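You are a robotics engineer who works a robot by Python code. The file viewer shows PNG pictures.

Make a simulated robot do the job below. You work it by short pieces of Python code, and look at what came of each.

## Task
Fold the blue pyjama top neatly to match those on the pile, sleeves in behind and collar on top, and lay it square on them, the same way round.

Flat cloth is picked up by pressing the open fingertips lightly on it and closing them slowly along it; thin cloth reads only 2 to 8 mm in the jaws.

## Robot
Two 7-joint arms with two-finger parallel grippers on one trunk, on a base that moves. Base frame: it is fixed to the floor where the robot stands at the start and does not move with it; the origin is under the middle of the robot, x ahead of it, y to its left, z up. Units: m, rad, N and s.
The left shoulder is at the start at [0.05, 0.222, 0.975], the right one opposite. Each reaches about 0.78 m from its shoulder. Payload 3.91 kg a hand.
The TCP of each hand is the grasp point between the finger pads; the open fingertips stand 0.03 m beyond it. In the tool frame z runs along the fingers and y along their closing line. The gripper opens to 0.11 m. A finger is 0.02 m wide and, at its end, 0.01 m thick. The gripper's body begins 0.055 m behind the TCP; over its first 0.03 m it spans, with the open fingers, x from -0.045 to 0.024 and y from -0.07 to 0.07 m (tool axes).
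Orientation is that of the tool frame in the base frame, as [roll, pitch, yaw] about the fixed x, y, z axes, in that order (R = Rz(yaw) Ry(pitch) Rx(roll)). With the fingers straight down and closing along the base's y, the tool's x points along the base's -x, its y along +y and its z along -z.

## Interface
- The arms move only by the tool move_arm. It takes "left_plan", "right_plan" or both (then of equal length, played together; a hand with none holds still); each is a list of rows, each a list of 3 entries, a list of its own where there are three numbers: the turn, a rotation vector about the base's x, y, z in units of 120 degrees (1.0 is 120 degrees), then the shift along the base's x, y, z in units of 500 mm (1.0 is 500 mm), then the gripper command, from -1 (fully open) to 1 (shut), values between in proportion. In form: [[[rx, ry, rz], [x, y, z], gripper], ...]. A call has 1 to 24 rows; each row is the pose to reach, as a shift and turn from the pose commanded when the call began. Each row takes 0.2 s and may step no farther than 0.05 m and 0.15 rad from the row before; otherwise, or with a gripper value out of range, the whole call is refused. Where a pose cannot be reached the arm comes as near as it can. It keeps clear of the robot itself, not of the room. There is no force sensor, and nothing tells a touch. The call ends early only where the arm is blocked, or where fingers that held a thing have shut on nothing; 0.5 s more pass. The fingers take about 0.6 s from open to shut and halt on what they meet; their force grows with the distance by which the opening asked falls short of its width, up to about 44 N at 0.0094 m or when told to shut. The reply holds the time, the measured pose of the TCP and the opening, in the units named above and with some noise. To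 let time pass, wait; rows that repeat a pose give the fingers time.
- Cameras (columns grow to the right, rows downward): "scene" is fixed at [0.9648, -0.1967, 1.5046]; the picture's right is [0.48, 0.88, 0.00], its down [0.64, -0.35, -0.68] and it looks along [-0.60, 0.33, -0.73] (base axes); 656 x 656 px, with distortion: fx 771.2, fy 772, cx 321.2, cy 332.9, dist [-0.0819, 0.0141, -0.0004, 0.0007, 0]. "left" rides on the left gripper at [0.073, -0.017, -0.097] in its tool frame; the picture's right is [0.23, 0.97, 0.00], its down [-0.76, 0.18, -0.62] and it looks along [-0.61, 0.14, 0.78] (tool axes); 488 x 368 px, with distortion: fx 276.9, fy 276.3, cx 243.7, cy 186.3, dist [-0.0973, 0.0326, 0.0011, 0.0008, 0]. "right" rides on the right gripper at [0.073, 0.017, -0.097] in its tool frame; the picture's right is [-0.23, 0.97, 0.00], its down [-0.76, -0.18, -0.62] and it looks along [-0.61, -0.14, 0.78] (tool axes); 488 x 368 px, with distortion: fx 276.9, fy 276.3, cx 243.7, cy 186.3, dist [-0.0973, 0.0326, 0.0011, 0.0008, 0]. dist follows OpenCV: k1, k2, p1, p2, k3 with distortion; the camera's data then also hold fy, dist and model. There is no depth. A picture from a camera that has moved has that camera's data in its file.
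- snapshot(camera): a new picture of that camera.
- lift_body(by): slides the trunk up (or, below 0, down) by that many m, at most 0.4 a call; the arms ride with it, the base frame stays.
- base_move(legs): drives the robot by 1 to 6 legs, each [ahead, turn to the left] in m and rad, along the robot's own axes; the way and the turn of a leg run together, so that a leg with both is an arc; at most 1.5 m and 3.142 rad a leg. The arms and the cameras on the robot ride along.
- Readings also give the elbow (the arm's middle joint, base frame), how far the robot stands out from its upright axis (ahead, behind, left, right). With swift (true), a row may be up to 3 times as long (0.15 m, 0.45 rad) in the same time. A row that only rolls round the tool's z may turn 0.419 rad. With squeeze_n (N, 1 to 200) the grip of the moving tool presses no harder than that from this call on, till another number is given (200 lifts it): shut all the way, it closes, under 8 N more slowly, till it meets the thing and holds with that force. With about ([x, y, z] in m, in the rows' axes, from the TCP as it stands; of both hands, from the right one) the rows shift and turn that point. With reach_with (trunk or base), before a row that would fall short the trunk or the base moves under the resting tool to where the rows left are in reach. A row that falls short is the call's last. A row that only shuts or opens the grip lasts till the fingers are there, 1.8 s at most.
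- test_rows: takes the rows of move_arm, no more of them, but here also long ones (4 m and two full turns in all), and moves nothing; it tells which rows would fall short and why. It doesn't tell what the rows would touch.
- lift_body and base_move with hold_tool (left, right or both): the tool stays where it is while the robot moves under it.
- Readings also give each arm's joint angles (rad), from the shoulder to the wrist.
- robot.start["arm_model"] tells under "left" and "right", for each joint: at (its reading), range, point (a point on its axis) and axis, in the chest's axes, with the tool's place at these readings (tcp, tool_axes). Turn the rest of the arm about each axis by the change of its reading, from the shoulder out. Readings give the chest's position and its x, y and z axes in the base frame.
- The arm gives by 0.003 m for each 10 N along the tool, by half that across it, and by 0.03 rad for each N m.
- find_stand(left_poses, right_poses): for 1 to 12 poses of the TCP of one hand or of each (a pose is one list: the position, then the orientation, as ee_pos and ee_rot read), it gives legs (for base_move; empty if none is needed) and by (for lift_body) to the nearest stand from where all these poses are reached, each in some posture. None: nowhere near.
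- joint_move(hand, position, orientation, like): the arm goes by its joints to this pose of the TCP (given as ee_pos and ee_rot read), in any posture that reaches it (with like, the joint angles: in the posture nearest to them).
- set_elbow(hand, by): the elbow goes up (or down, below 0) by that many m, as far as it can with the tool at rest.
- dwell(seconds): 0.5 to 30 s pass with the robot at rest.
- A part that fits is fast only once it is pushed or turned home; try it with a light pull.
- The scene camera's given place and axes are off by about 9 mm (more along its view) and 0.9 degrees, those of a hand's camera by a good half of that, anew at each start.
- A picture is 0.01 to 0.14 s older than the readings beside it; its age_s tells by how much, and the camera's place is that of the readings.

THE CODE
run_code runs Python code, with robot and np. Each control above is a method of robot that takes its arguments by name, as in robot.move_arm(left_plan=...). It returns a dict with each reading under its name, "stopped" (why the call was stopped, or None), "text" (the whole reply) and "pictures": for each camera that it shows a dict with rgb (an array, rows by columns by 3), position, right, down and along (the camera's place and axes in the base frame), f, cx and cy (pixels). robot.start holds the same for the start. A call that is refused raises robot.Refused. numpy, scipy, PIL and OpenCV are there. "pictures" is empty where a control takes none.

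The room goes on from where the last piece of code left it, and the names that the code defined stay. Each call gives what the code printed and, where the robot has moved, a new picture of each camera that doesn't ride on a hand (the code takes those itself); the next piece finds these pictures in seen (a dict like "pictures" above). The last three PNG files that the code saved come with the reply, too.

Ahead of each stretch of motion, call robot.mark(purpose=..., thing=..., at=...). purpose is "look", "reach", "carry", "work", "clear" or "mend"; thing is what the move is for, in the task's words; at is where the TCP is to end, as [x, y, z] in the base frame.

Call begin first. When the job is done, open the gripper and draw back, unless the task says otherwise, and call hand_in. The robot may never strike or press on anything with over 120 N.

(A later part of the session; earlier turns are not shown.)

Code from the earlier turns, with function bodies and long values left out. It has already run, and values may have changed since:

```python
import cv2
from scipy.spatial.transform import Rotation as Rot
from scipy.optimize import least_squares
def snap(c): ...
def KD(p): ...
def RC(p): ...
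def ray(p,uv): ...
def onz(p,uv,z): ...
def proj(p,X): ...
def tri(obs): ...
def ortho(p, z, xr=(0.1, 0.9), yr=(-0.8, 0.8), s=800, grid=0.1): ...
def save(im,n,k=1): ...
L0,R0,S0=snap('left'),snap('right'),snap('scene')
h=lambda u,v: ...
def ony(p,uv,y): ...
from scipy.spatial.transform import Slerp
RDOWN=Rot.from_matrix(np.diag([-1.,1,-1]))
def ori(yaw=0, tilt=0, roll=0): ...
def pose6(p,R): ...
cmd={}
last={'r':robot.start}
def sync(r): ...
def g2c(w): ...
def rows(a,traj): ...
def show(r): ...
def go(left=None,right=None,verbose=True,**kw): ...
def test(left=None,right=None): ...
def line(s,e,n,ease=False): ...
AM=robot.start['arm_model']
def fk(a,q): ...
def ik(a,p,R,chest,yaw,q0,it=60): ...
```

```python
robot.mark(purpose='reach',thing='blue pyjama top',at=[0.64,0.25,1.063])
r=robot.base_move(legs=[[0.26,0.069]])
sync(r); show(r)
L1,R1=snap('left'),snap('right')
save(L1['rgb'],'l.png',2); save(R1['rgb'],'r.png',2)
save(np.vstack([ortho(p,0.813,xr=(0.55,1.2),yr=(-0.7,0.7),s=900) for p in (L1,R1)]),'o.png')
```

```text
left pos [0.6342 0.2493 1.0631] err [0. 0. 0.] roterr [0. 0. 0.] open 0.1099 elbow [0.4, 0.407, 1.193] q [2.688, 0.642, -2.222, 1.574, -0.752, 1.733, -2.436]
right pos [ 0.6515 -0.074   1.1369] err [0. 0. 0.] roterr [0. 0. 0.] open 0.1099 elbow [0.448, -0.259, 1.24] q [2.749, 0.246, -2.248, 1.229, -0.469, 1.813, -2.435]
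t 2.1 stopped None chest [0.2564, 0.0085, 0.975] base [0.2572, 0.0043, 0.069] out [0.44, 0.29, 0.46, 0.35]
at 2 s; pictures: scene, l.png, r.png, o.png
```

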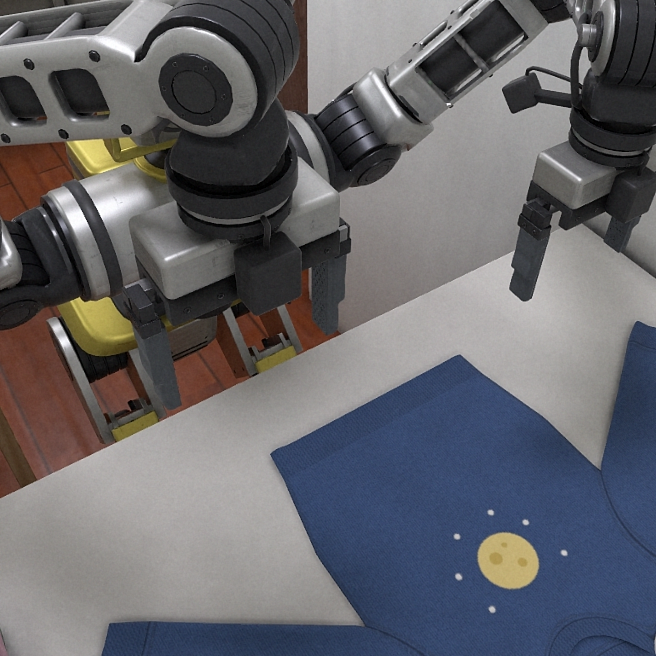

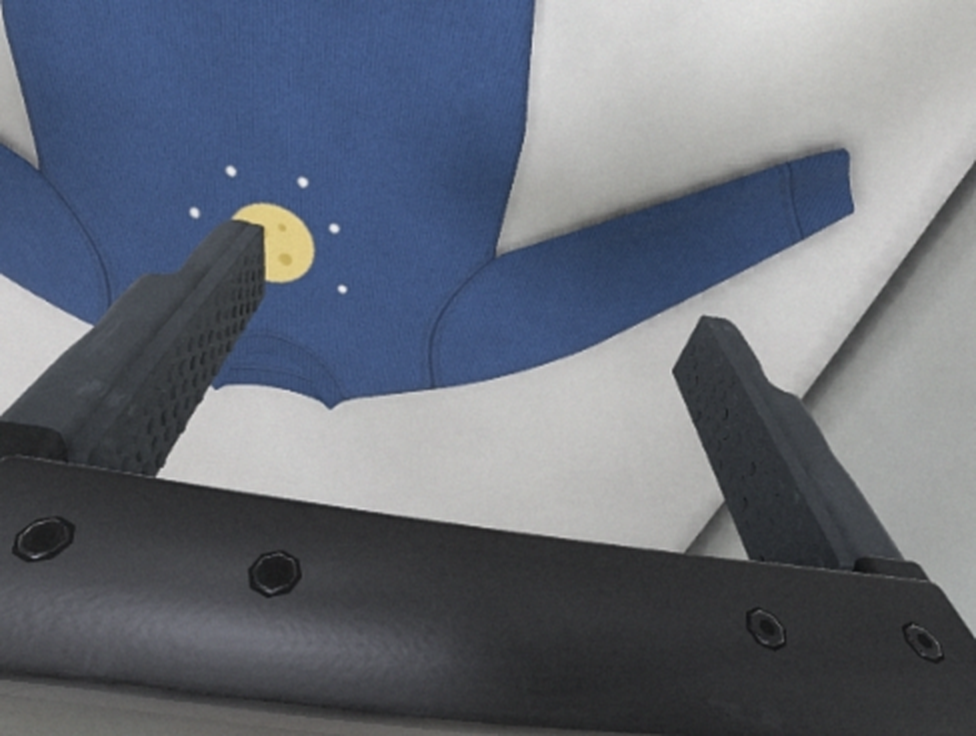

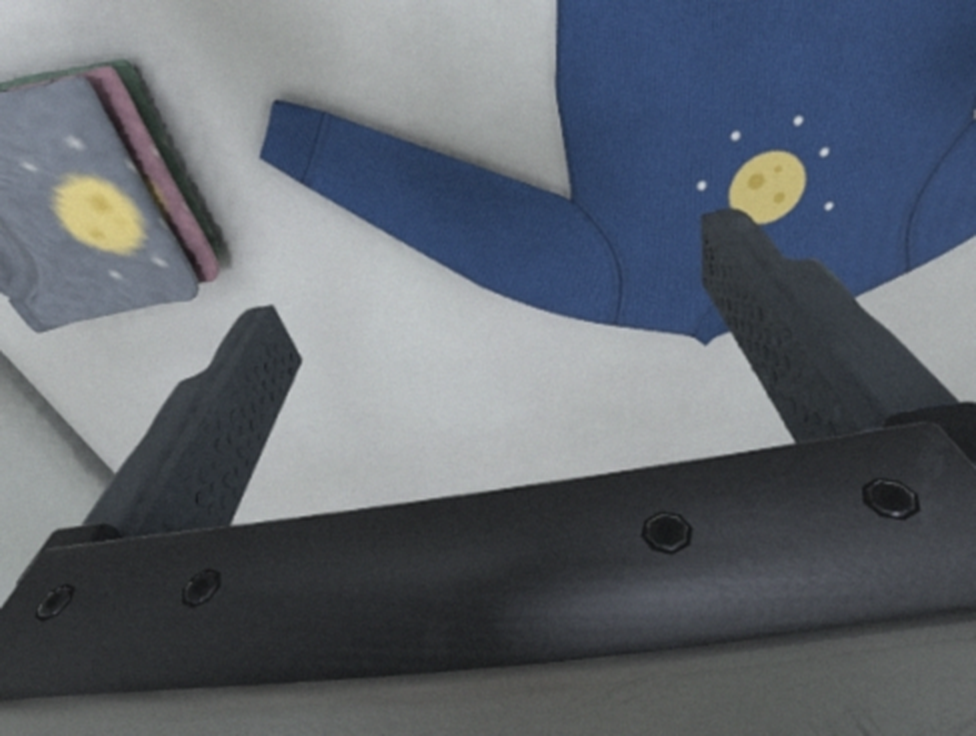

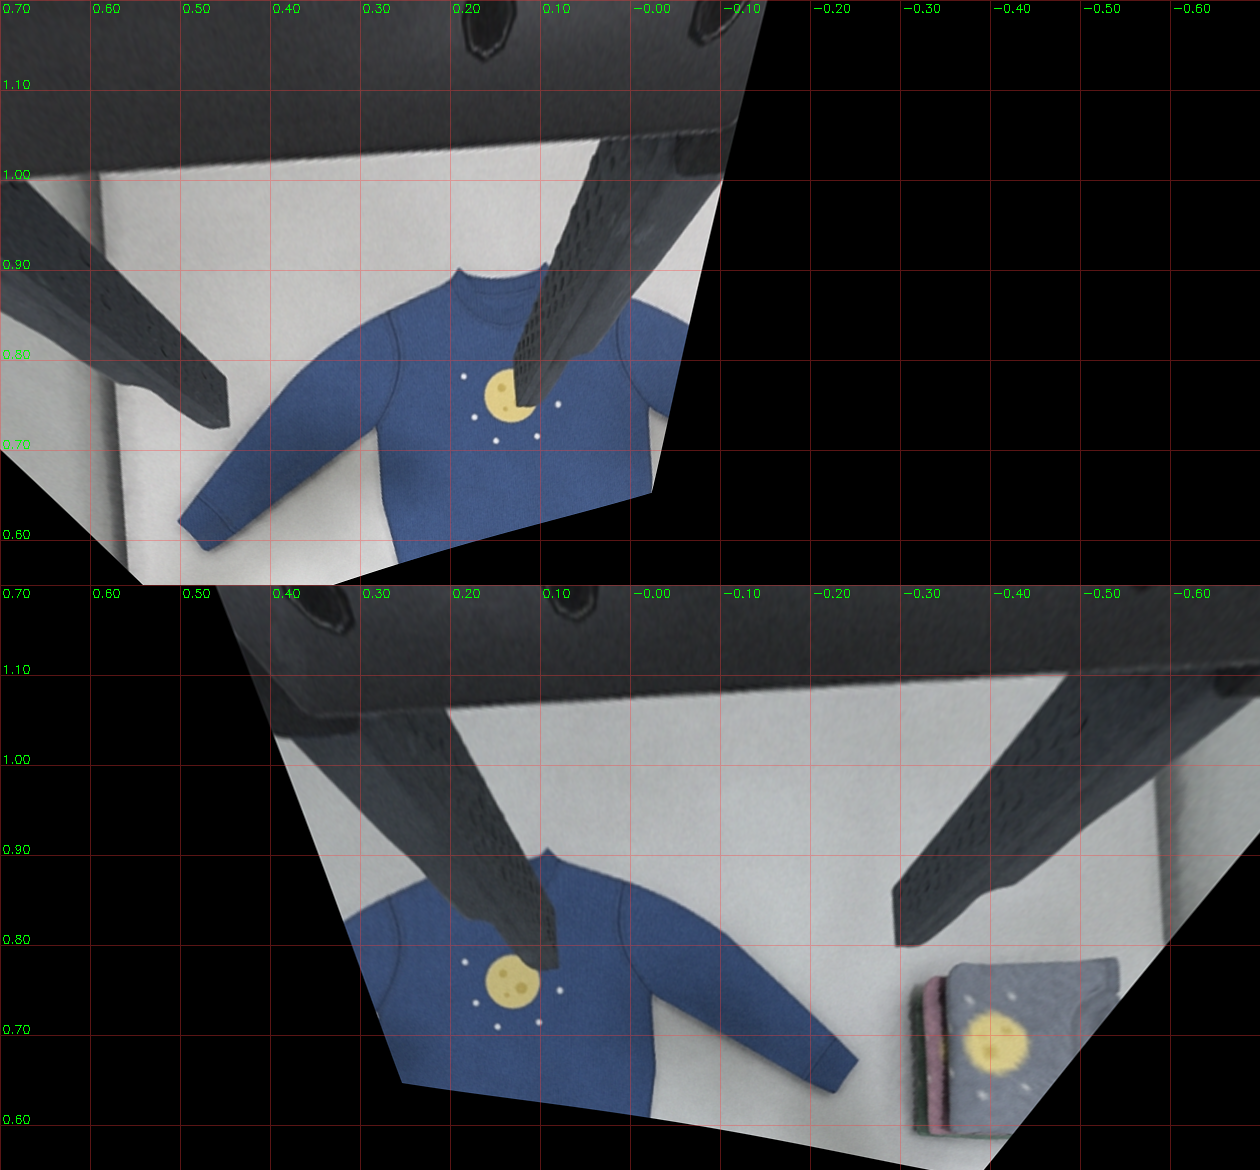

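```python
S1=snap('scene'); r1=r
def avg(c,n=6):
    ps=[snap(c) for _ in range(n)]
    p=dict(ps[-1]); p['rgb']=np.mean([q['rgb'].astype(float) for q in ps],0).round().astype(np.uint8)
    for k in ('position','right','down','along'): p[k]=np.mean([q[k] for q in ps],0)
    return p
L1,R1,S1=avg('left'),avg('right'),avg('scene')
def stars(p):
    im=p['rgb'].astype(float); g=im[...,0]
    bg=cv2.medianBlur(p['rgb'][...,0].copy(),15).astype(float)
    bb=cv2.medianBlur(p['rgb'][...,2].copy(),15).astype(float)
    d=g-bg; m=((d>35)&(bb-bg>35)).astype(np.uint8)
    n,lab,st,ce=cv2.connectedComponentsWithStats(m)
    out=[]
    for i in range(1,n):
        if 2<=st[i,4]<=70 and st[i,2]<11 and st[i,3]<11:
            mm=cv2.dilate((lab==i).astype(np.uint8),np.ones((3,3)))>0
            w=np.clip(d,0,None)*mm; ys,xs=np.nonzero(mm)
            out.append(((xs*w[mm]).sum()/w.sum(),(ys*w[mm]).sum()/w.sum()))
    return np.array(out)
ST={}
for n,p in dict(L0=L0,R0=R0,S0=S0,L1=L1,R1=R1).items():
    s=stars(p); ST[n]=s; print(n); print(np.c_[s,onz(p,s,0.813)])
print('pile moon',tri([(R0,(70+588/7-0.5,160+530/7-0.5)),(R1,h(99,213))]))
print('pile star',tri([(R0,(70+551/7-0.5,160+403/7-0.5)),(R1,h(75,143))]))
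print('pile star',tri([(R0,(70+726/7-0.5,160+610/7-0.5)),(R1,h(160,262))]))
print('pile star',tri([(R0,(70+599/7-0.5,160+630/7-0.5)),(R1,h(116,275))]))
save(R1['rgb'][10:190,0:140],'b.png',6)
save(np.hstack([L1['rgb'][95:215,85:175],L1['rgb'][130:250,315:405],R1['rgb'][130:250,80:170],R1['rgb'][90:210,335:425]]),'c.png',5)
```

```text
L0
[[ 93.8185 126.1138   0.5305   0.0325   0.813 ]
 [134.3121 130.5053   0.5254   0.0896   0.813 ]
 [ 63.0305 142.3326   0.5676  -0.0165   0.813 ]
 [ 15.319  189.5216   0.6833  -0.1174   0.813 ]
 [342.0761 208.1182   0.5966   0.4387   0.813 ]
 [143.5077 223.1235   0.7129   0.1039   0.813 ]
 [168.7865 225.3386   0.7077   0.1497   0.813 ]
 [353.3929 233.4059   0.6521   0.4896   0.813 ]
 [131.2407 233.8509   0.7486   0.0806   0.813 ]
 [241.2497 237.9268   0.7107   0.2858   0.813 ]
 [180.695  236.7911   0.7341   0.1737   0.813 ]
 [184.7179 252.3729   0.7796   0.1855   0.813 ]]
R0
[[373.4425 105.5747   0.5273   0.0743   0.813 ]
 [348.5458 111.5341   0.5293   0.034    0.813 ]
 [475.0664 172.6039   0.7121   0.2851   0.813 ]
 [370.1675 203.753    0.7479   0.0791   0.813 ]
 [318.5032 207.2889   0.7325  -0.0284   0.813 ]
 [372.9638 217.0203   0.7902   0.0876   0.813 ]]
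S0
[[597.9971 465.1699   0.712    0.2812   0.813 ]
 [490.3364 512.008    0.7002   0.1458   0.813 ]
 [525.2407 521.8302   0.7267   0.1698   0.813 ]
 [456.5644 536.1093   0.7055   0.1      0.813 ]
 [563.7126 552.4164   0.7722   0.1815   0.813 ]
 [458.2117 576.2468   0.7412   0.0765   0.813 ]
 [491.6917 608.8989   0.7833   0.0847   0.813 ]
 [360.197  623.2211   0.735   -0.0289   0.813 ]
 [654.8304 639.5884   0.8822   0.197    0.813 ]
 [654.8527 650.0283   0.8893   0.1901   0.813 ]]
L1
[[ 16.221   78.6044   0.7411  -0.0231   0.813 ]
 [115.0387  85.0512   0.7158   0.1037   0.813 ]
 [150.9875  90.6119   0.7107   0.1493   0.813 ]
 [ 96.8654 105.8486   0.7512   0.0803   0.813 ]
 [119.8262 106.7801   0.7442   0.1109   0.813 ]
 [166.674  113.728    0.737    0.1732   0.813 ]
 [250.283  123.4746   0.7188   0.285    0.813 ]
 [151.6978 135.5621   0.776    0.157    0.813 ]
 [134.4811 138.4998   0.7877   0.1334   0.813 ]
 [170.7085 144.1028   0.7822   0.1851   0.813 ]
 [ 43.0427 162.7458   0.8718  -0.0064   0.813 ]
 [104.1513 194.7804   0.9115   0.089    0.813 ]
 [113.4906 192.4307   0.9014   0.1046   0.813 ]]
R1
[[486.8405  56.6576   0.7227   0.2808   0.813 ]
 [398.6764  59.863    0.7097   0.1477   0.813 ]
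 [367.3246  67.4202   0.7146   0.1017   0.813 ]
 [411.7006  75.5934   0.7362   0.1717   0.813 ]
 [398.1591  79.6721   0.7398   0.1515   0.813 ]
 [350.3892  92.343    0.75     0.0783   0.813 ]
 [282.5951  95.4344   0.7393  -0.0272   0.813 ]
 [365.6846 101.2447   0.7683   0.1039   0.813 ]
 [413.9629 102.5768   0.7815   0.1838   0.813 ]
 [430.1112 148.9377   0.8773   0.2327   0.813 ]
 [363.7038 167.402    0.9001   0.113    0.813 ]]
pile moon (array([ 0.6726, -0.3553,  0.8753]), [array([ 0.4, -0.3]), array([-0.6,  0.3])])
pile star (array([ 0.626 , -0.345 ,  0.8732]), [array([ 0.3, -0.2]), array([-0.5,  0.2])])
pile star (array([ 0.7176, -0.3331,  0.8718]), [array([ 0.3, -0.2]), array([-0.4,  0.2])])
pile star (array([ 0.723 , -0.3776,  0.8674]), [array([ 0.3, -0.2]), array([-0.5,  0.3])])
at 2 s; pictures: b.png, c.png
```

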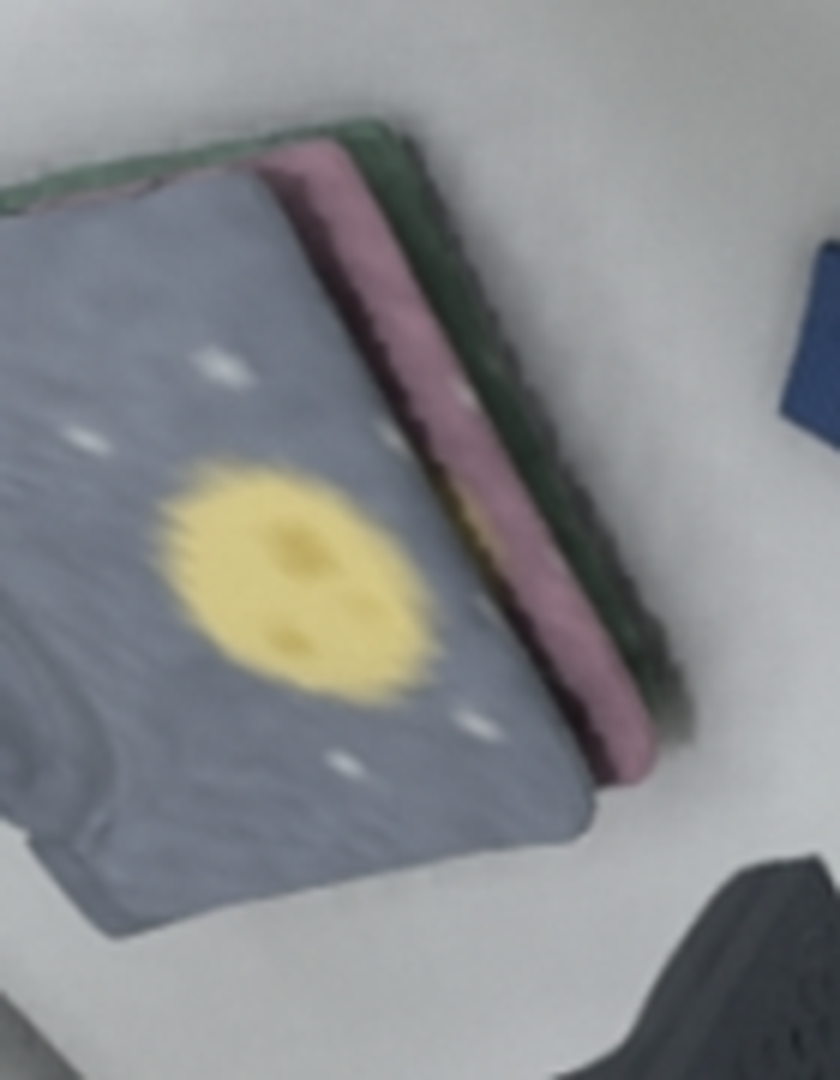

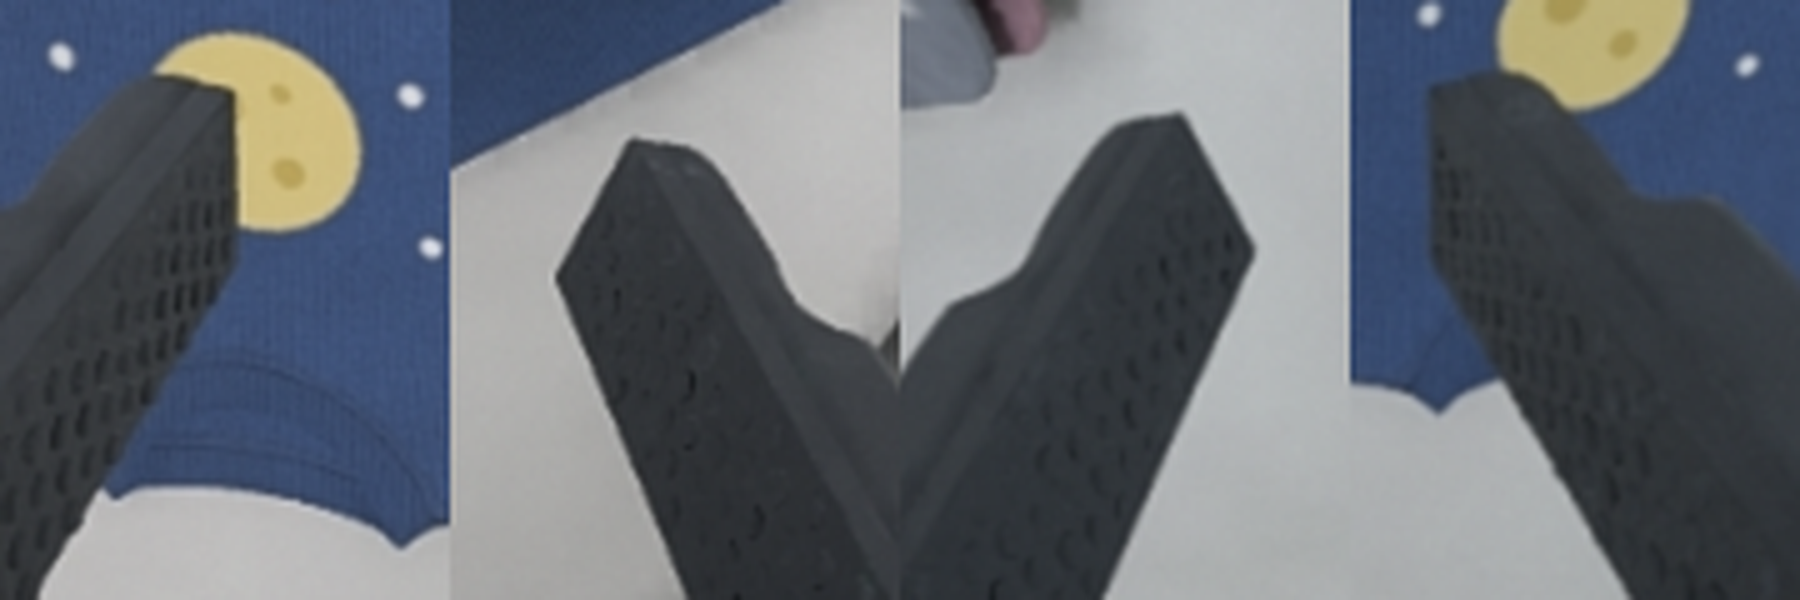

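```python
TOOL={}
def tooltf(r,a): return np.array(r[a+'_ee_pos'],float),Rot.from_euler('xyz',r[a+'_ee_rot'])
def corr(p,d):
    q=dict(p); R=RC(p)
    q['position']=np.array(p['position'])+R.T@d[:3]
    R2=Rot.from_rotvec(d[3:]).as_matrix()@R
    q['right'],q['down'],q['along']=R2
    return q
V=dict(L0=(L0,0),R0=(R0,1),S0=(S0,2),L1=(L1,0),R1=(R1,1))
obs={'s1':dict(L0=(143.51,223.12),S0=(456.56,536.11),L1=(115.04,85.05),R1=(367.32,67.42)),
's2':dict(L0=(168.79,225.34),S0=(490.34,512.01),L1=(150.99,90.61),R1=(398.68,59.86)),
's3':dict(L0=(131.24,233.85),R0=(370.17,203.75),S0=(458.21,576.25),L1=(96.87,105.85),R1=(350.39,92.34)),
's4':dict(L0=(180.70,236.79),S0=(525.24,521.83),L1=(166.67,113.73),R1=(411.70,75.59)),
's5':dict(L0=(184.72,252.37),S0=(563.71,552.42),L1=(170.71,144.10),R1=(413.96,102.58)),
's6':dict(R0=(372.96,217.02),S0=(491.69,608.90)),
'hR':dict(L0=h(123,251),R0=h(638,243),S0=h(541,908)),
'hL':dict(L0=h(491,296),R0=h(967,160),S0=h(920,709)),
'cR':dict(R0=h(427,375),S0=h(218,1247),R1=h(273,101)),
'cR2':dict(R0=h(412,407),R1=h(260,156)),
'cL':dict(S0=h(1276,642),L1=h(848,149)),
'aR':dict(R0=h(643,421),S0=h(731,1252),R1=h(571,199),L1=h(39,169)),
'aL':dict(L0=h(478,485),R0=h(946,356),S0=h(1203,942),L1=h(497,256)),
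}
fing={'left':[((0.01,-0.055,0.03),(131.5,112.7)),((-0.01,-0.055,0.03),(131.9,147.9)),((0.01,0.055,0.03),(351.1,157.1)),((-0.01,0.055,0.03),(335.5,184.9))],
'right':[((0.01,-0.055,0.03),(136.1,151.9)),((-0.01,-0.055,0.03),(150.7,179.9)),((0.01,0.055,0.03),(350.3,107.1)),((-0.01,0.055,0.03),(350.9,142.5))]}
names=list(obs)
X0=np.array([onz(V[list(obs[n])[0]][0],[list(obs[n].values())[0]],0.813)[0][:2] for n in names])
def res(x,det=False):
    D=x[:18].reshape(3,6); z=x[18]; P=x[19:].reshape(-1,2); o=[]
    C={k:corr(p,D[i]) for k,(p,i) in V.items()}
    for n,xy in zip(names,P):
        for k,uv in obs[n].items():
            e=proj(C[k],[xy[0],xy[1],z])[0]-uv
            if det: print(n,k,e.round(2))
            o+=list(e/(0.3 if n[0]=='s' else 0.9))
    for a,k in (('left','L1'),('right','R1')):
        t,R=tooltf(r1,a)
        for pt,uv in fing[a]:
            e=proj(C[k],t+R.apply(pt))[0]-uv
            if det: print(a,e.round(2))
            o+=list(e/1.0)
    o+=list((D/np.array([[.003]*3+[.005]*3]*2+[[.006,.006,.009]+[.009]*3])).ravel())
    return np.array(o)
s=least_squares(res,np.r_[np.zeros(18),0.813,X0.ravel()],x_scale=0.01)
res(s.x,True)
CAL=s.x[:18].reshape(3,6); print(CAL,'z',s.x[18],'sd',np.sqrt(np.linalg.inv(s.jac.T@s.jac)[18,18]))
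print(dict(zip(names,s.x[19:].reshape(-1,2))))
```

```text
s1 L0 [0.02 0.05]
s1 S0 [-0.07 -0.04]
s1 L1 [-0.04  0.02]
s1 R1 [0.09 0.06]
s2 L0 [-0.03  0.01]
s2 S0 [ 0.09 -0.04]
s2 L1 [ 0.   -0.08]
s2 R1 [-0.08  0.03]
s3 L0 [ 0.01 -0.01]
s3 R0 [ 0.01 -0.07]
s3 S0 [-0.12  0.04]
s3 L1 [-0.    0.06]
s3 R1 [0.16 0.04]
s4 L0 [-0.03 -0.04]
s4 S0 [0.06 0.04]
s4 L1 [ 0.06 -0.04]
s4 R1 [-0.07 -0.06]
s5 L0 [ 0.05 -0.07]
s5 S0 [0.05 0.1 ]
s5 L1 [ 0.1  -0.06]
s5 R1 [-0.12 -0.1 ]
s6 R0 [ 0.04 -0.08]
s6 S0 [-0.01  0.04]
hR L0 [ 0.26 -0.4 ]
hR R0 [-0.16  0.14]
hR S0 [0.06 0.19]
hL L0 [-0.71  0.44]
hL R0 [-0.05 -0.08]
hL S0 [ 0.27 -0.83]
cR R0 [-0.78  0.1 ]
cR S0 [0.34 0.57]
cR R1 [ 0.3  -0.92]
cR2 R0 [ 0.01 -0.04]
cR2 R1 [-0.01  0.02]
cL S0 [-0.39  1.16]
cL L1 [0.84 0.06]
aR R0 [0.22 0.65]
aR S0 [-0.17 -0.82]
aR R1 [0.4  0.59]
aR L1 [-0.77  0.5 ]
aL L0 [-0.02  0.24]
aL R0 [-0.37  0.27]
aL S0 [-0.02 -1.54]
aL L1 [-0.86  1.07]
left [ 0.55 -0.78]
left [0.59 0.23]
left [-0.41 -0.7 ]
left [-0.8   0.92]
right [-0.34 -0.38]
right [0.85 0.97]
right [ 0.06 -0.46]
right [-0.35  0.37]
[[ 0.0002 -0.0028  0.0065 -0.0004  0.0003 -0.0029]
 [ 0.0022  0.0004  0.0049 -0.0033  0.0058  0.0034]
 [ 0.0035  0.0056 -0.0013  0.0108 -0.0053  0.0026]] z 0.8017868724207419 sd 0.0011966641876930261
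{'s1': array([0.7187, 0.103 ]), 's2': array([0.7136, 0.1493]), 's3': array([0.7545, 0.0795]), 's4': array([0.7402, 0.1735]), 's5': array([0.786 , 0.1855]), 's6': array([0.7969, 0.0879]), 'hR': array([ 0.5416, -0.0158]), 'hL': array([0.5233, 0.2483]), 'cR': array([ 0.6379, -0.2313]), 'cR2': array([ 0.6753, -0.2575]), 'cL': array([0.5897, 0.478 ]), 'aR': array([ 0.7517, -0.0236]), 'aL': array([0.7312, 0.2852])}
at 2 s; pictures: none, as the robot has not moved
```

```python
CI={'left':0,'right':1,'scene':2}
def cs(c,n=4): return corr(avg(c,n),CAL[CI[c]])
cL0,cR0,cS0,cL1,cR1=[corr(p,CAL[i]) for p,i in V.values()]
print('pile moon',tri([(cR0,(70+588/7-0.5,160+530/7-0.5)),(cR1,h(99,213))]))
print('pile star',tri([(cR0,(70+551/7-0.5,160+403/7-0.5)),(cR1,h(75,143))]))
print('pile star',tri([(cR0,(70+726/7-0.5,160+610/7-0.5)),(cR1,h(160,262))]))
print('pile star',tri([(cR0,(70+599/7-0.5,160+630/7-0.5)),(cR1,h(116,275))]))
save(np.hstack([ortho(p,0.862,xr=(0.52,0.84),yr=(-0.56,-0.24),s=2200,grid=0.04) for p in (cR0,cR1)]),'o.png')
save(ortho(cL1,0.802,xr=(0.5,0.95),yr=(-0.1,0.55),s=2000,grid=0.05),'o2.png')
save(ortho(cR1,0.802,xr=(0.5,0.95),yr=(-0.35,0.3),s=2000,grid=0.05),'o3.png')
```

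```text
pile moon (array([ 0.6748, -0.3569,  0.8715]), [array([ 0.2, -0.2]), array([-0.4,  0.2])])
pile star (array([ 0.628 , -0.3463,  0.8697]), [array([ 0.2, -0.1]), array([-0.3,  0.1])])
pile star (array([ 0.7201, -0.3348,  0.8675]), [array([ 0.1, -0.1]), array([-0.2,  0.1])])
pile star (array([ 0.7254, -0.3794,  0.8633]), [array([ 0.2, -0.1]), array([-0.3,  0.2])])
at 2 s; pictures: o.png, o2.png, o3.png
```

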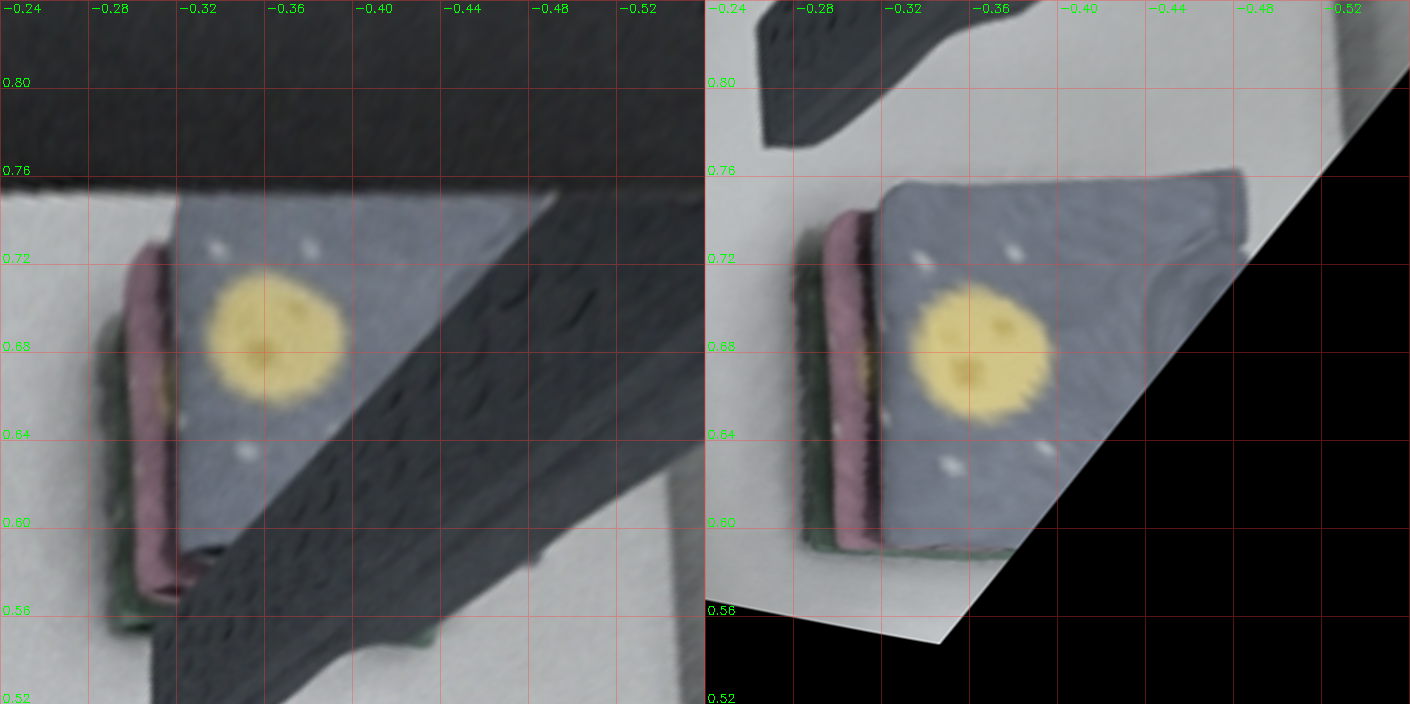

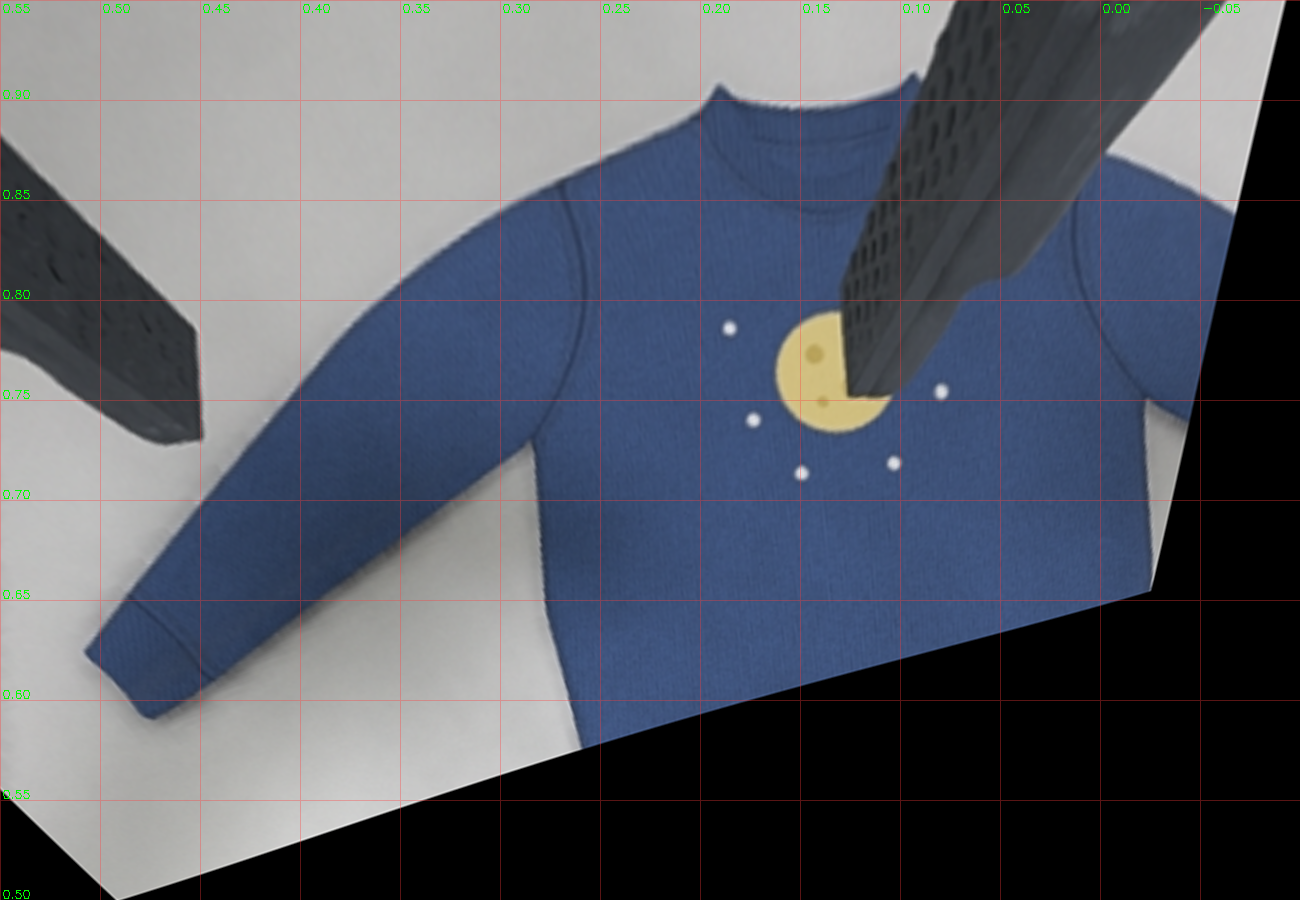

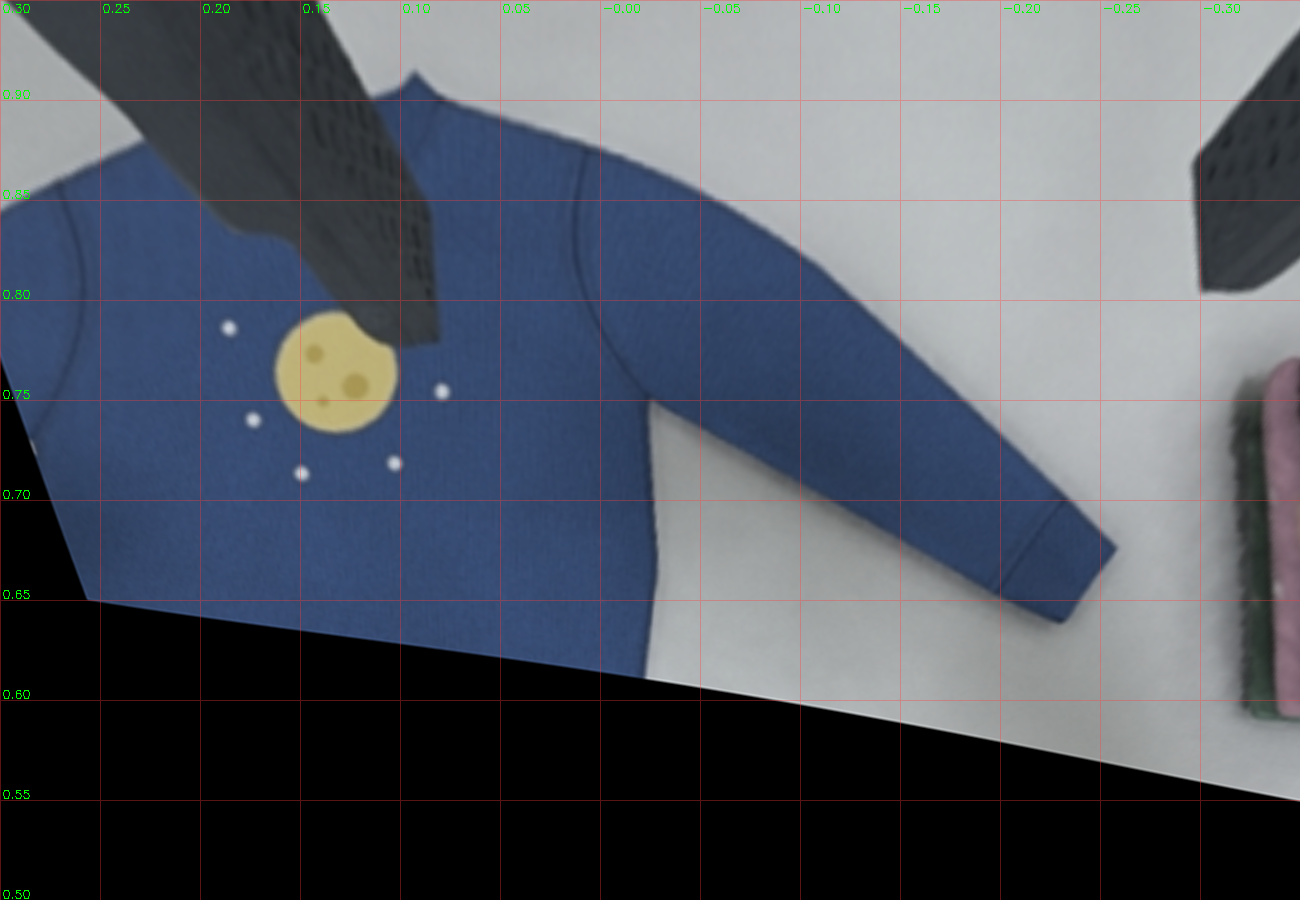

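```python
ZT=0.800
def tcp_from_tip(tip,R):
    return np.array(tip,float)-R.apply([0,0,0.03])
def low(R,w):
    # how far the lowest fingertip corner is below the tip centre
    c=np.array([[sx*0.01,sy*yy,0] for sx in(-1,1) for sy in(-1,1) for yy in (w/2,w/2+0.01)])
    return -R.apply(c)[:,2].min()
def P(x,y,z,R,w,wl=None):
    # pose whose tip centre is over x,y and whose lowest tip corner is at z
    return (tcp_from_tip([x,y,z+low(R,w if wl is None else wl)],R),R,w)
from scipy.interpolate import PchipInterpolator
from scipy.spatial.transform import RotationSpline
def spline(keys,ns):
    # keys: poses (first = start); ns: rows per stretch
    T=np.r_[0,np.cumsum(ns)]
    ps=PchipInterpolator(T,np.array([np.r_[k[0],k[2]] for k in keys]))
    sl=Slerp(T,Rot.concatenate([k[1] for k in keys]))
    return [(ps(t)[:3],sl(t),float(ps(t)[3])) for t in range(1,int(T[-1])+1)]
def steps(a,tr,s=None):
    s=s or cmd[a]; ps=[s]+list(tr)
    return max(np.linalg.norm(ps[i+1][0]-ps[i][0]) for i in range(len(tr))),max((ps[i+1][1]*ps[i][1].inv()).magnitude() for i in range(len(tr)))
S_O=np.array([0.5325,0.116]); th=np.radians(3.97); S_v=np.array([np.cos(th),np.sin(th)]); S_u=np.array([-np.sin(th),np.cos(th)])
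def suv(u,v): return S_O+u*S_u+v*S_v
gL=suv(0.100,0.326); gR=suv(-0.100,0.326); print(gL,gR)
RL=ori(110,-10); RR=ori(-102,-16)
preL=P(*gL,0.835,RL,0.042); preR=P(*gR,0.835,RR,0.042)
dL=P(*gL,0.80,RL,0.042); dR=P(*gR,0.80,RR,0.042)
topL=P(0.885,0.205,1.18,ori(92,-20,-45),0); topR=P(0.899,0.005,1.18,ori(-84,-20,45),0)
endL=P(0.56,0.182,0.81,ori(76,-12,-5),0); endR=P(0.574,-0.018,0.81,ori(-68,-12,5),0)
tl=line(cmd['left'],preL,4)+[dL]+line(dL,topL,5)+line(topL,endL,5)
tr=line(cmd['right'],preR,4)+[dR]+line(dR,topR,5)+line(topR,endR,5)
print(test(tl,tr))
```

```text
[0.8508 0.2383] [0.8646 0.0388]
every row is in reach
at 2 s; pictures: scene
```

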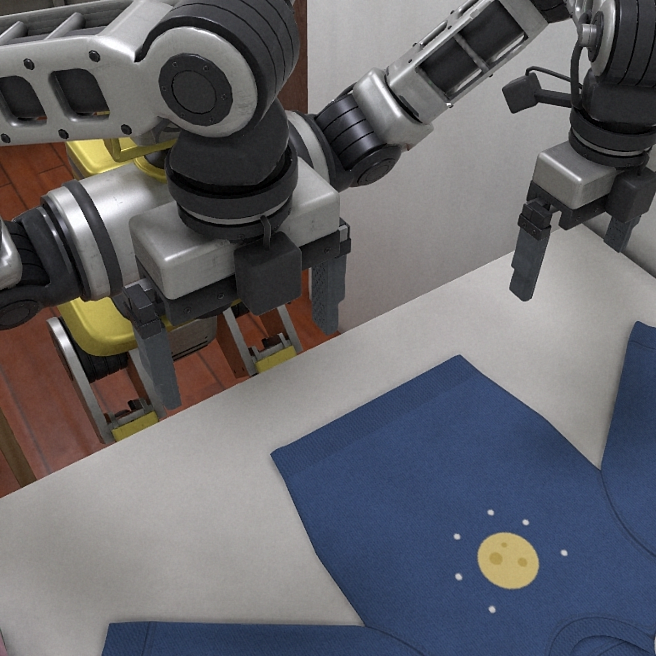

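```python
gL=suv(0.100,0.323); gR=suv(-0.100,0.323)
preL=P(*gL,0.835,RL,0.042); preR=P(*gR,0.835,RR,0.042)
tl=line(cmd['left'],preL,16,True); tr=line(cmd['right'],preR,16,True)
print(steps('left',tl),steps('right',tr))
robot.mark(purpose='reach',thing='shoulders of the blue pyjama top',at=list(map(float,preL[0])))
r2=go(tl,tr)
L2,R2=avg('left'),avg('right')
save(L2['rgb'],'l.png',2); save(R2['rgb'],'r.png',2)
save(np.hstack([ortho(corr(L2,CAL[0]),0.802,xr=(0.72,0.97),yr=(0.13,0.40),s=2400,grid=0.05),ortho(corr(R2,CAL[1]),0.802,xr=(0.72,0.97),yr=(-0.12,0.15),s=2400,grid=0.05)]),'o.png')
```

```text
(np.float64(0.02252425935527174), 0.14477157642822258) (np.float64(0.027801515992790096), 0.14482654155855948)
left pos [0.8467 0.2431 0.8667] err [0.0007 0.0001 0.0004] roterr [0.001 0.001 0.002] open 0.042 elbow [0.555, 0.341, 1.066] q [1.934, 0.365, -2.142, 0.846, -0.89, 1.389, -0.942]
right pos [0.8606 0.0309 0.867 ] err [0.0007 0.0004 0.0004] roterr [0.002 0.001 0.   ] open 0.041 elbow [0.605, -0.172, 1.06] q [1.899, -0.009, -2.178, 0.665, -0.691, 1.29, -0.792]
t 6.1 stopped None chest [0.2569, 0.0086, 0.9753] base [0.2581, 0.0088, 0.064] out [0.66, 0.29, 0.38, 0.29]
at 6 s; pictures: scene, l.png, r.png, o.png
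```

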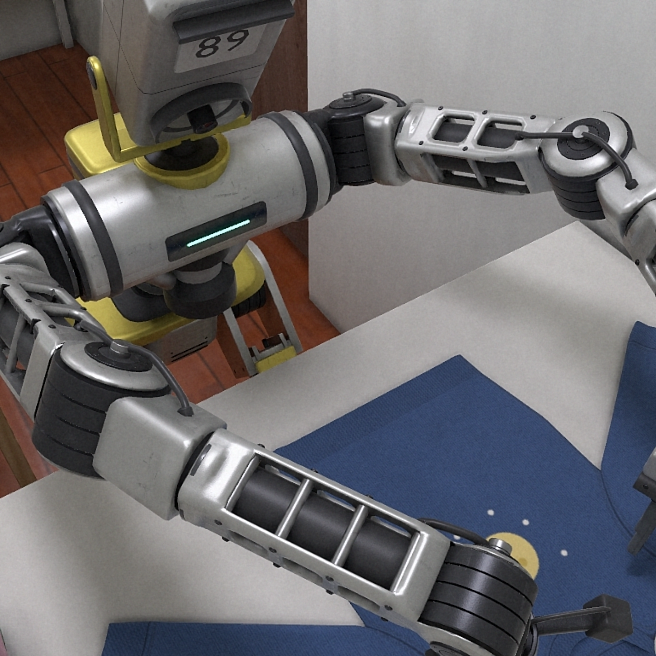

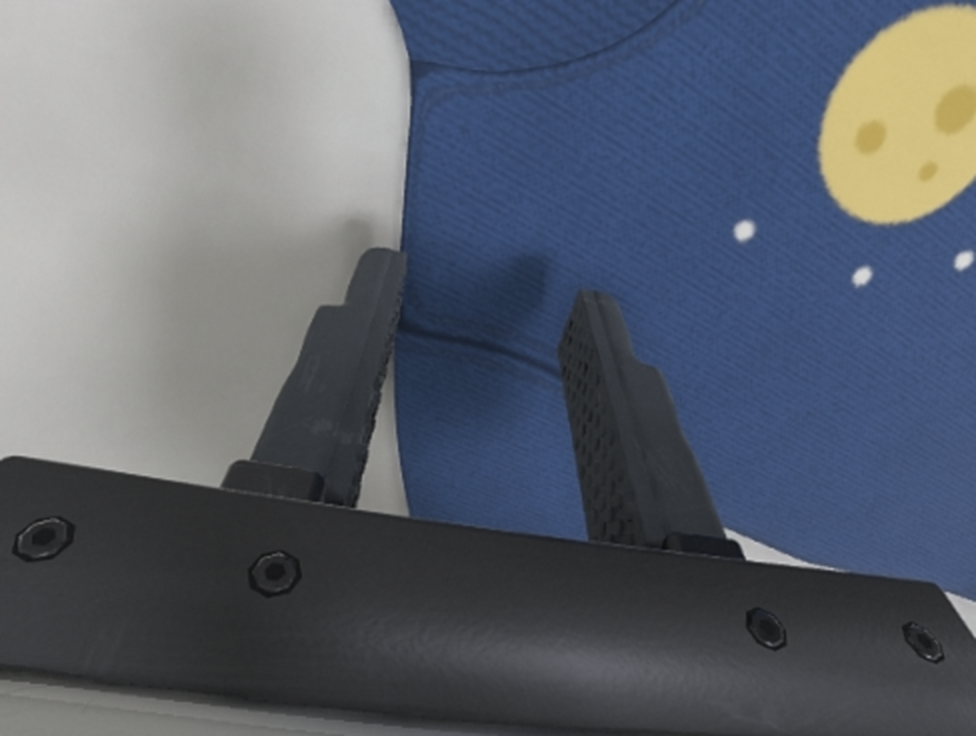

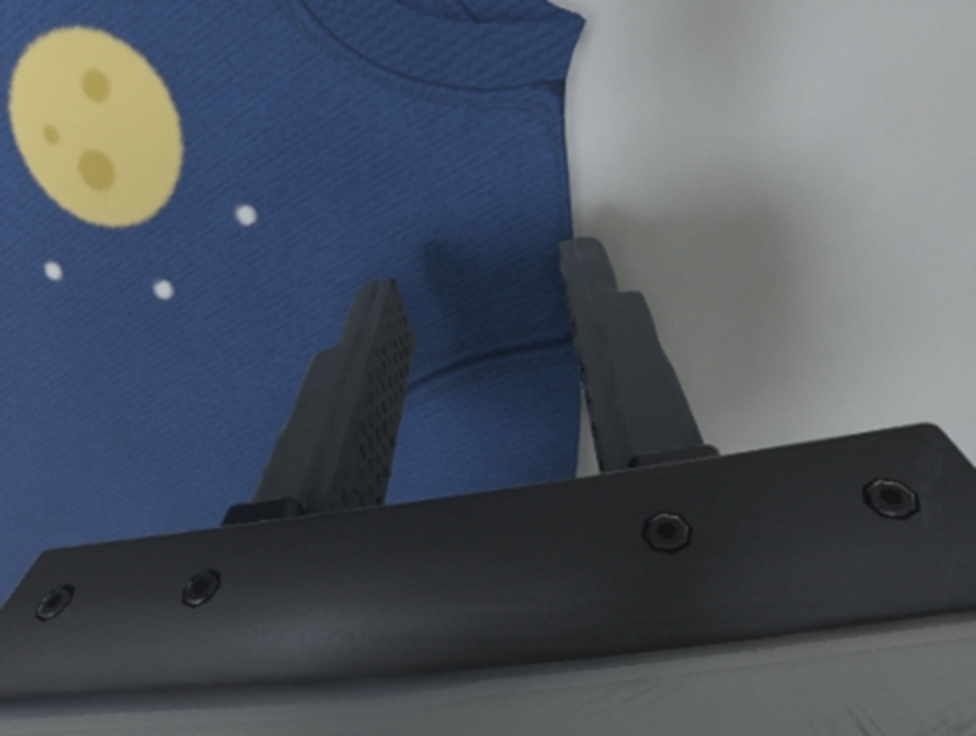

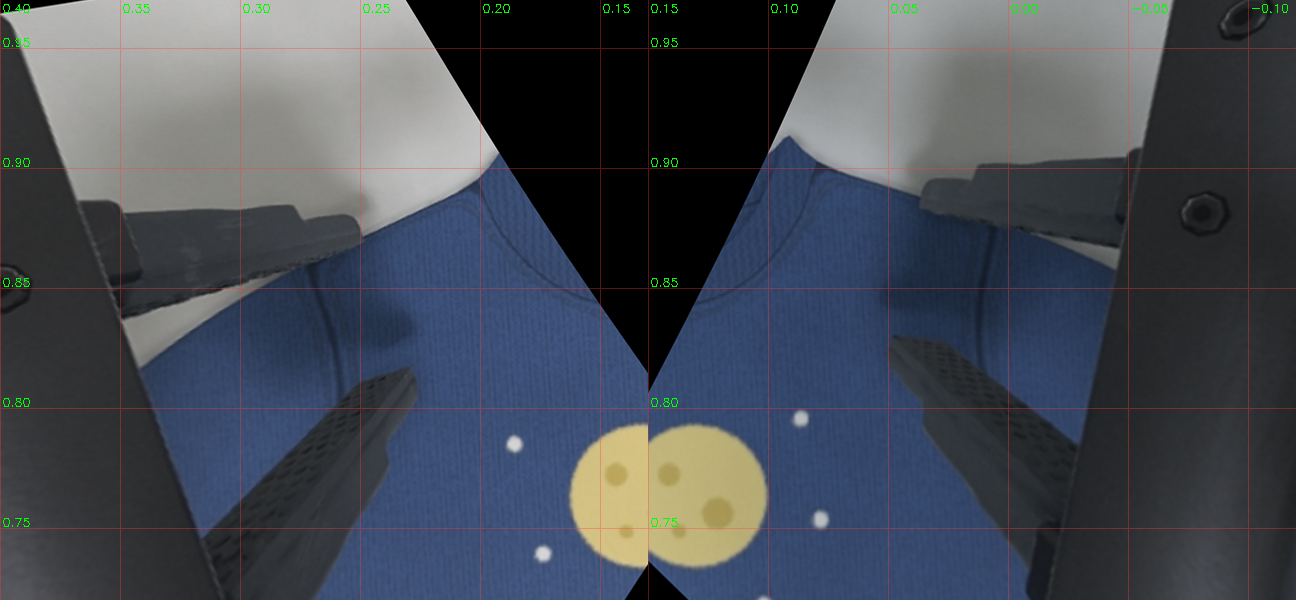

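```python
def cen(p,uv,r=7):
    u,v=int(round(uv[0])),int(round(uv[1])); g=p['rgb'][v-r:v+r+1,max(0,u-r):u+r+1,0].astype(float)
    w=np.clip(g-np.median(g)-15,0,None); ys,xs=np.mgrid[v-r:v+r+1,max(0,u-r):max(0,u-r)+g.shape[1]]
    return ((xs*w).sum()/w.sum(),(ys*w).sum()/w.sum())
V['L2']=(L2,0); V['R2']=(R2,1)
for n,uv in (('s5',(744,231)),('s4',(862,276)),('s2',(963,260))): obs[n]['L2']=cen(L2,h(*uv))
for n,uv in (('s6',(246,214)),('s3',(163,290)),('s1',(53,271))): obs[n]['R2']=cen(R2,h(*uv))
s=least_squares(res,s.x,x_scale=0.01)
print(np.abs(s.fun).max())
CAL=s.x[:18].reshape(3,6); print(CAL,'z',s.x[18],'sd',np.sqrt(np.linalg.inv(s.jac.T@s.jac)[18,18]))
def res2(x):
    o=res(x); o[-18-16:-18]=0; return o
s2=least_squares(res2,s.x,x_scale=0.01); print('no fingers',s2.x[:19],np.sqrt(np.linalg.inv(s2.jac.T@s2.jac)[18,18]))
```

```text
1.9083631810638249
[[ 0.0005 -0.0028  0.0057 -0.0019  0.0011 -0.003 ]
 [ 0.0022  0.0004  0.0042 -0.0049  0.0071  0.0028]
 [ 0.0011  0.0051 -0.0008  0.0105 -0.0075  0.0023]] z 0.8020603984597846 sd 0.00046172845371898085
no fingers [ 0.001  -0.0004  0.0015 -0.002   0.0016 -0.0031  0.0015  0.002  -0.0002
 -0.0029  0.0065  0.0029  0.0016  0.0026 -0.0044  0.0092 -0.0064  0.0022
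  0.8065] 0.0017790062936879768
at 6 s; pictures: none, as the robot has not moved
```

```python
dL=P(*gL,0.798,RL,0.042); dR=P(*gR,0.798,RR,0.042)
robot.mark(purpose='reach',thing='shoulders of the blue pyjama top',at=list(map(float,dL[0])))
r=go(line(cmd['left'],dL,4,True),line(cmd['right'],dR,4,True))
def both(n='h.png',k=1.5):
    l,rr=avg('left',2),avg('right',2)
    save(np.hstack([l['rgb'],rr['rgb']]),n,k)
    return corr(l,CAL[0]),corr(rr,CAL[1])
_=both(k=2)
```

```text
left pos [0.8468 0.2434 0.8326] err [0.0008 0.0004 0.0033] roterr [-0.001 -0.002  0.004] open 0.042 elbow [0.558, 0.346, 1.051] q [1.88, 0.38, -2.145, 0.88, -0.915, 1.318, -0.934]
right pos [0.8601 0.0307 0.8334] err [0.0002 0.0002 0.0038] roterr [ 0.006 -0.002 -0.001] open 0.041 elbow [0.609, -0.177, 1.047] q [1.852, 0.009, -2.187, 0.714, -0.717, 1.211, -0.784]
t 7.3 stopped None chest [0.2562, 0.0084, 0.9756] base [0.2581, 0.0088, 0.064] out [0.66, 0.29, 0.39, 0.29]
at 7 s; pictures: scene, h.png
```

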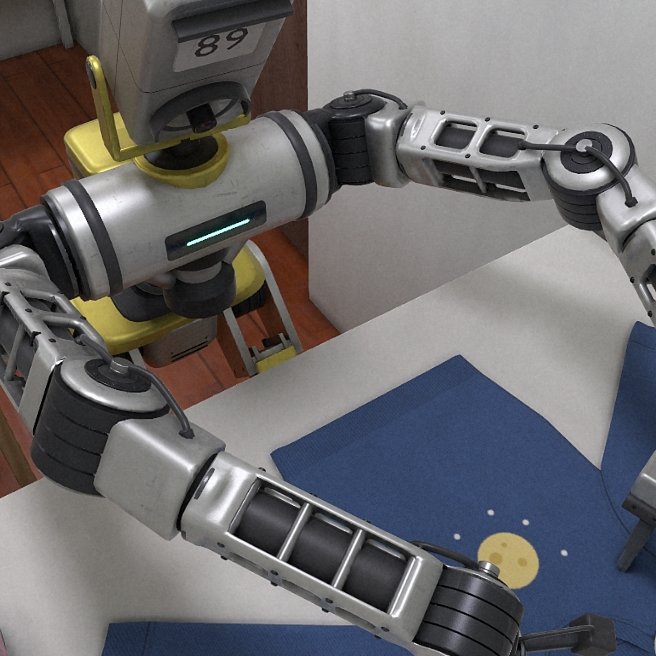

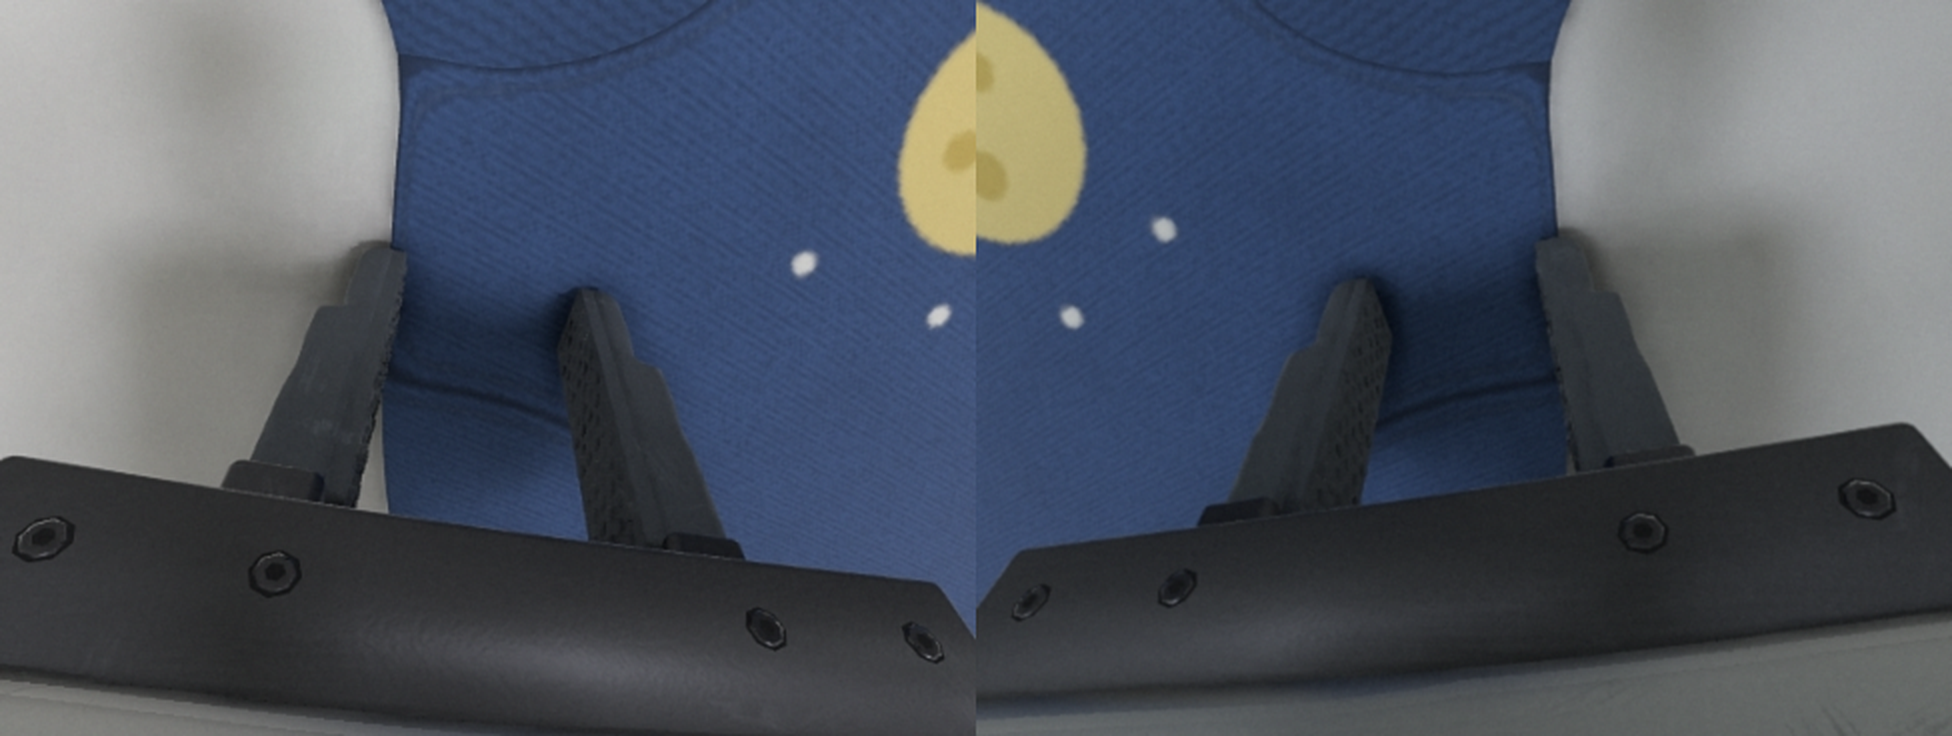

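```python
robot.mark(purpose='work',thing='pinch the shoulders of the blue pyjama top',at=list(map(float,dL[0])))
cL=P(*gL,0.7992,RL,0.0); cR=P(*gR,0.7992,RR,0.0)
r=go(line(cmd['left'],cL,8),line(cmd['right'],cR,8))
_=both(k=2)
```

```text
left pos [0.8462 0.2427 0.8328] err [ 0.0002 -0.0003  0.0023] roterr [ 0.002 -0.001  0.   ] open 0.0034 elbow [0.558, 0.346, 1.052] q [1.881, 0.38, -2.143, 0.885, -0.918, 1.319, -0.932]
right pos [0.8598 0.0309 0.8336] err [-0.0001  0.0004  0.0028] roterr [ 0.004 -0.004  0.001] open 0.0031 elbow [0.609, -0.178, 1.048] q [1.857, 0.012, -2.185, 0.726, -0.721, 1.206, -0.778]
t 24.9 stopped None chest [0.2563, 0.0084, 0.9753] base [0.2581, 0.0087, 0.064] out [0.66, 0.29, 0.39, 0.29]
at 25 s; pictures: scene, h.png
```

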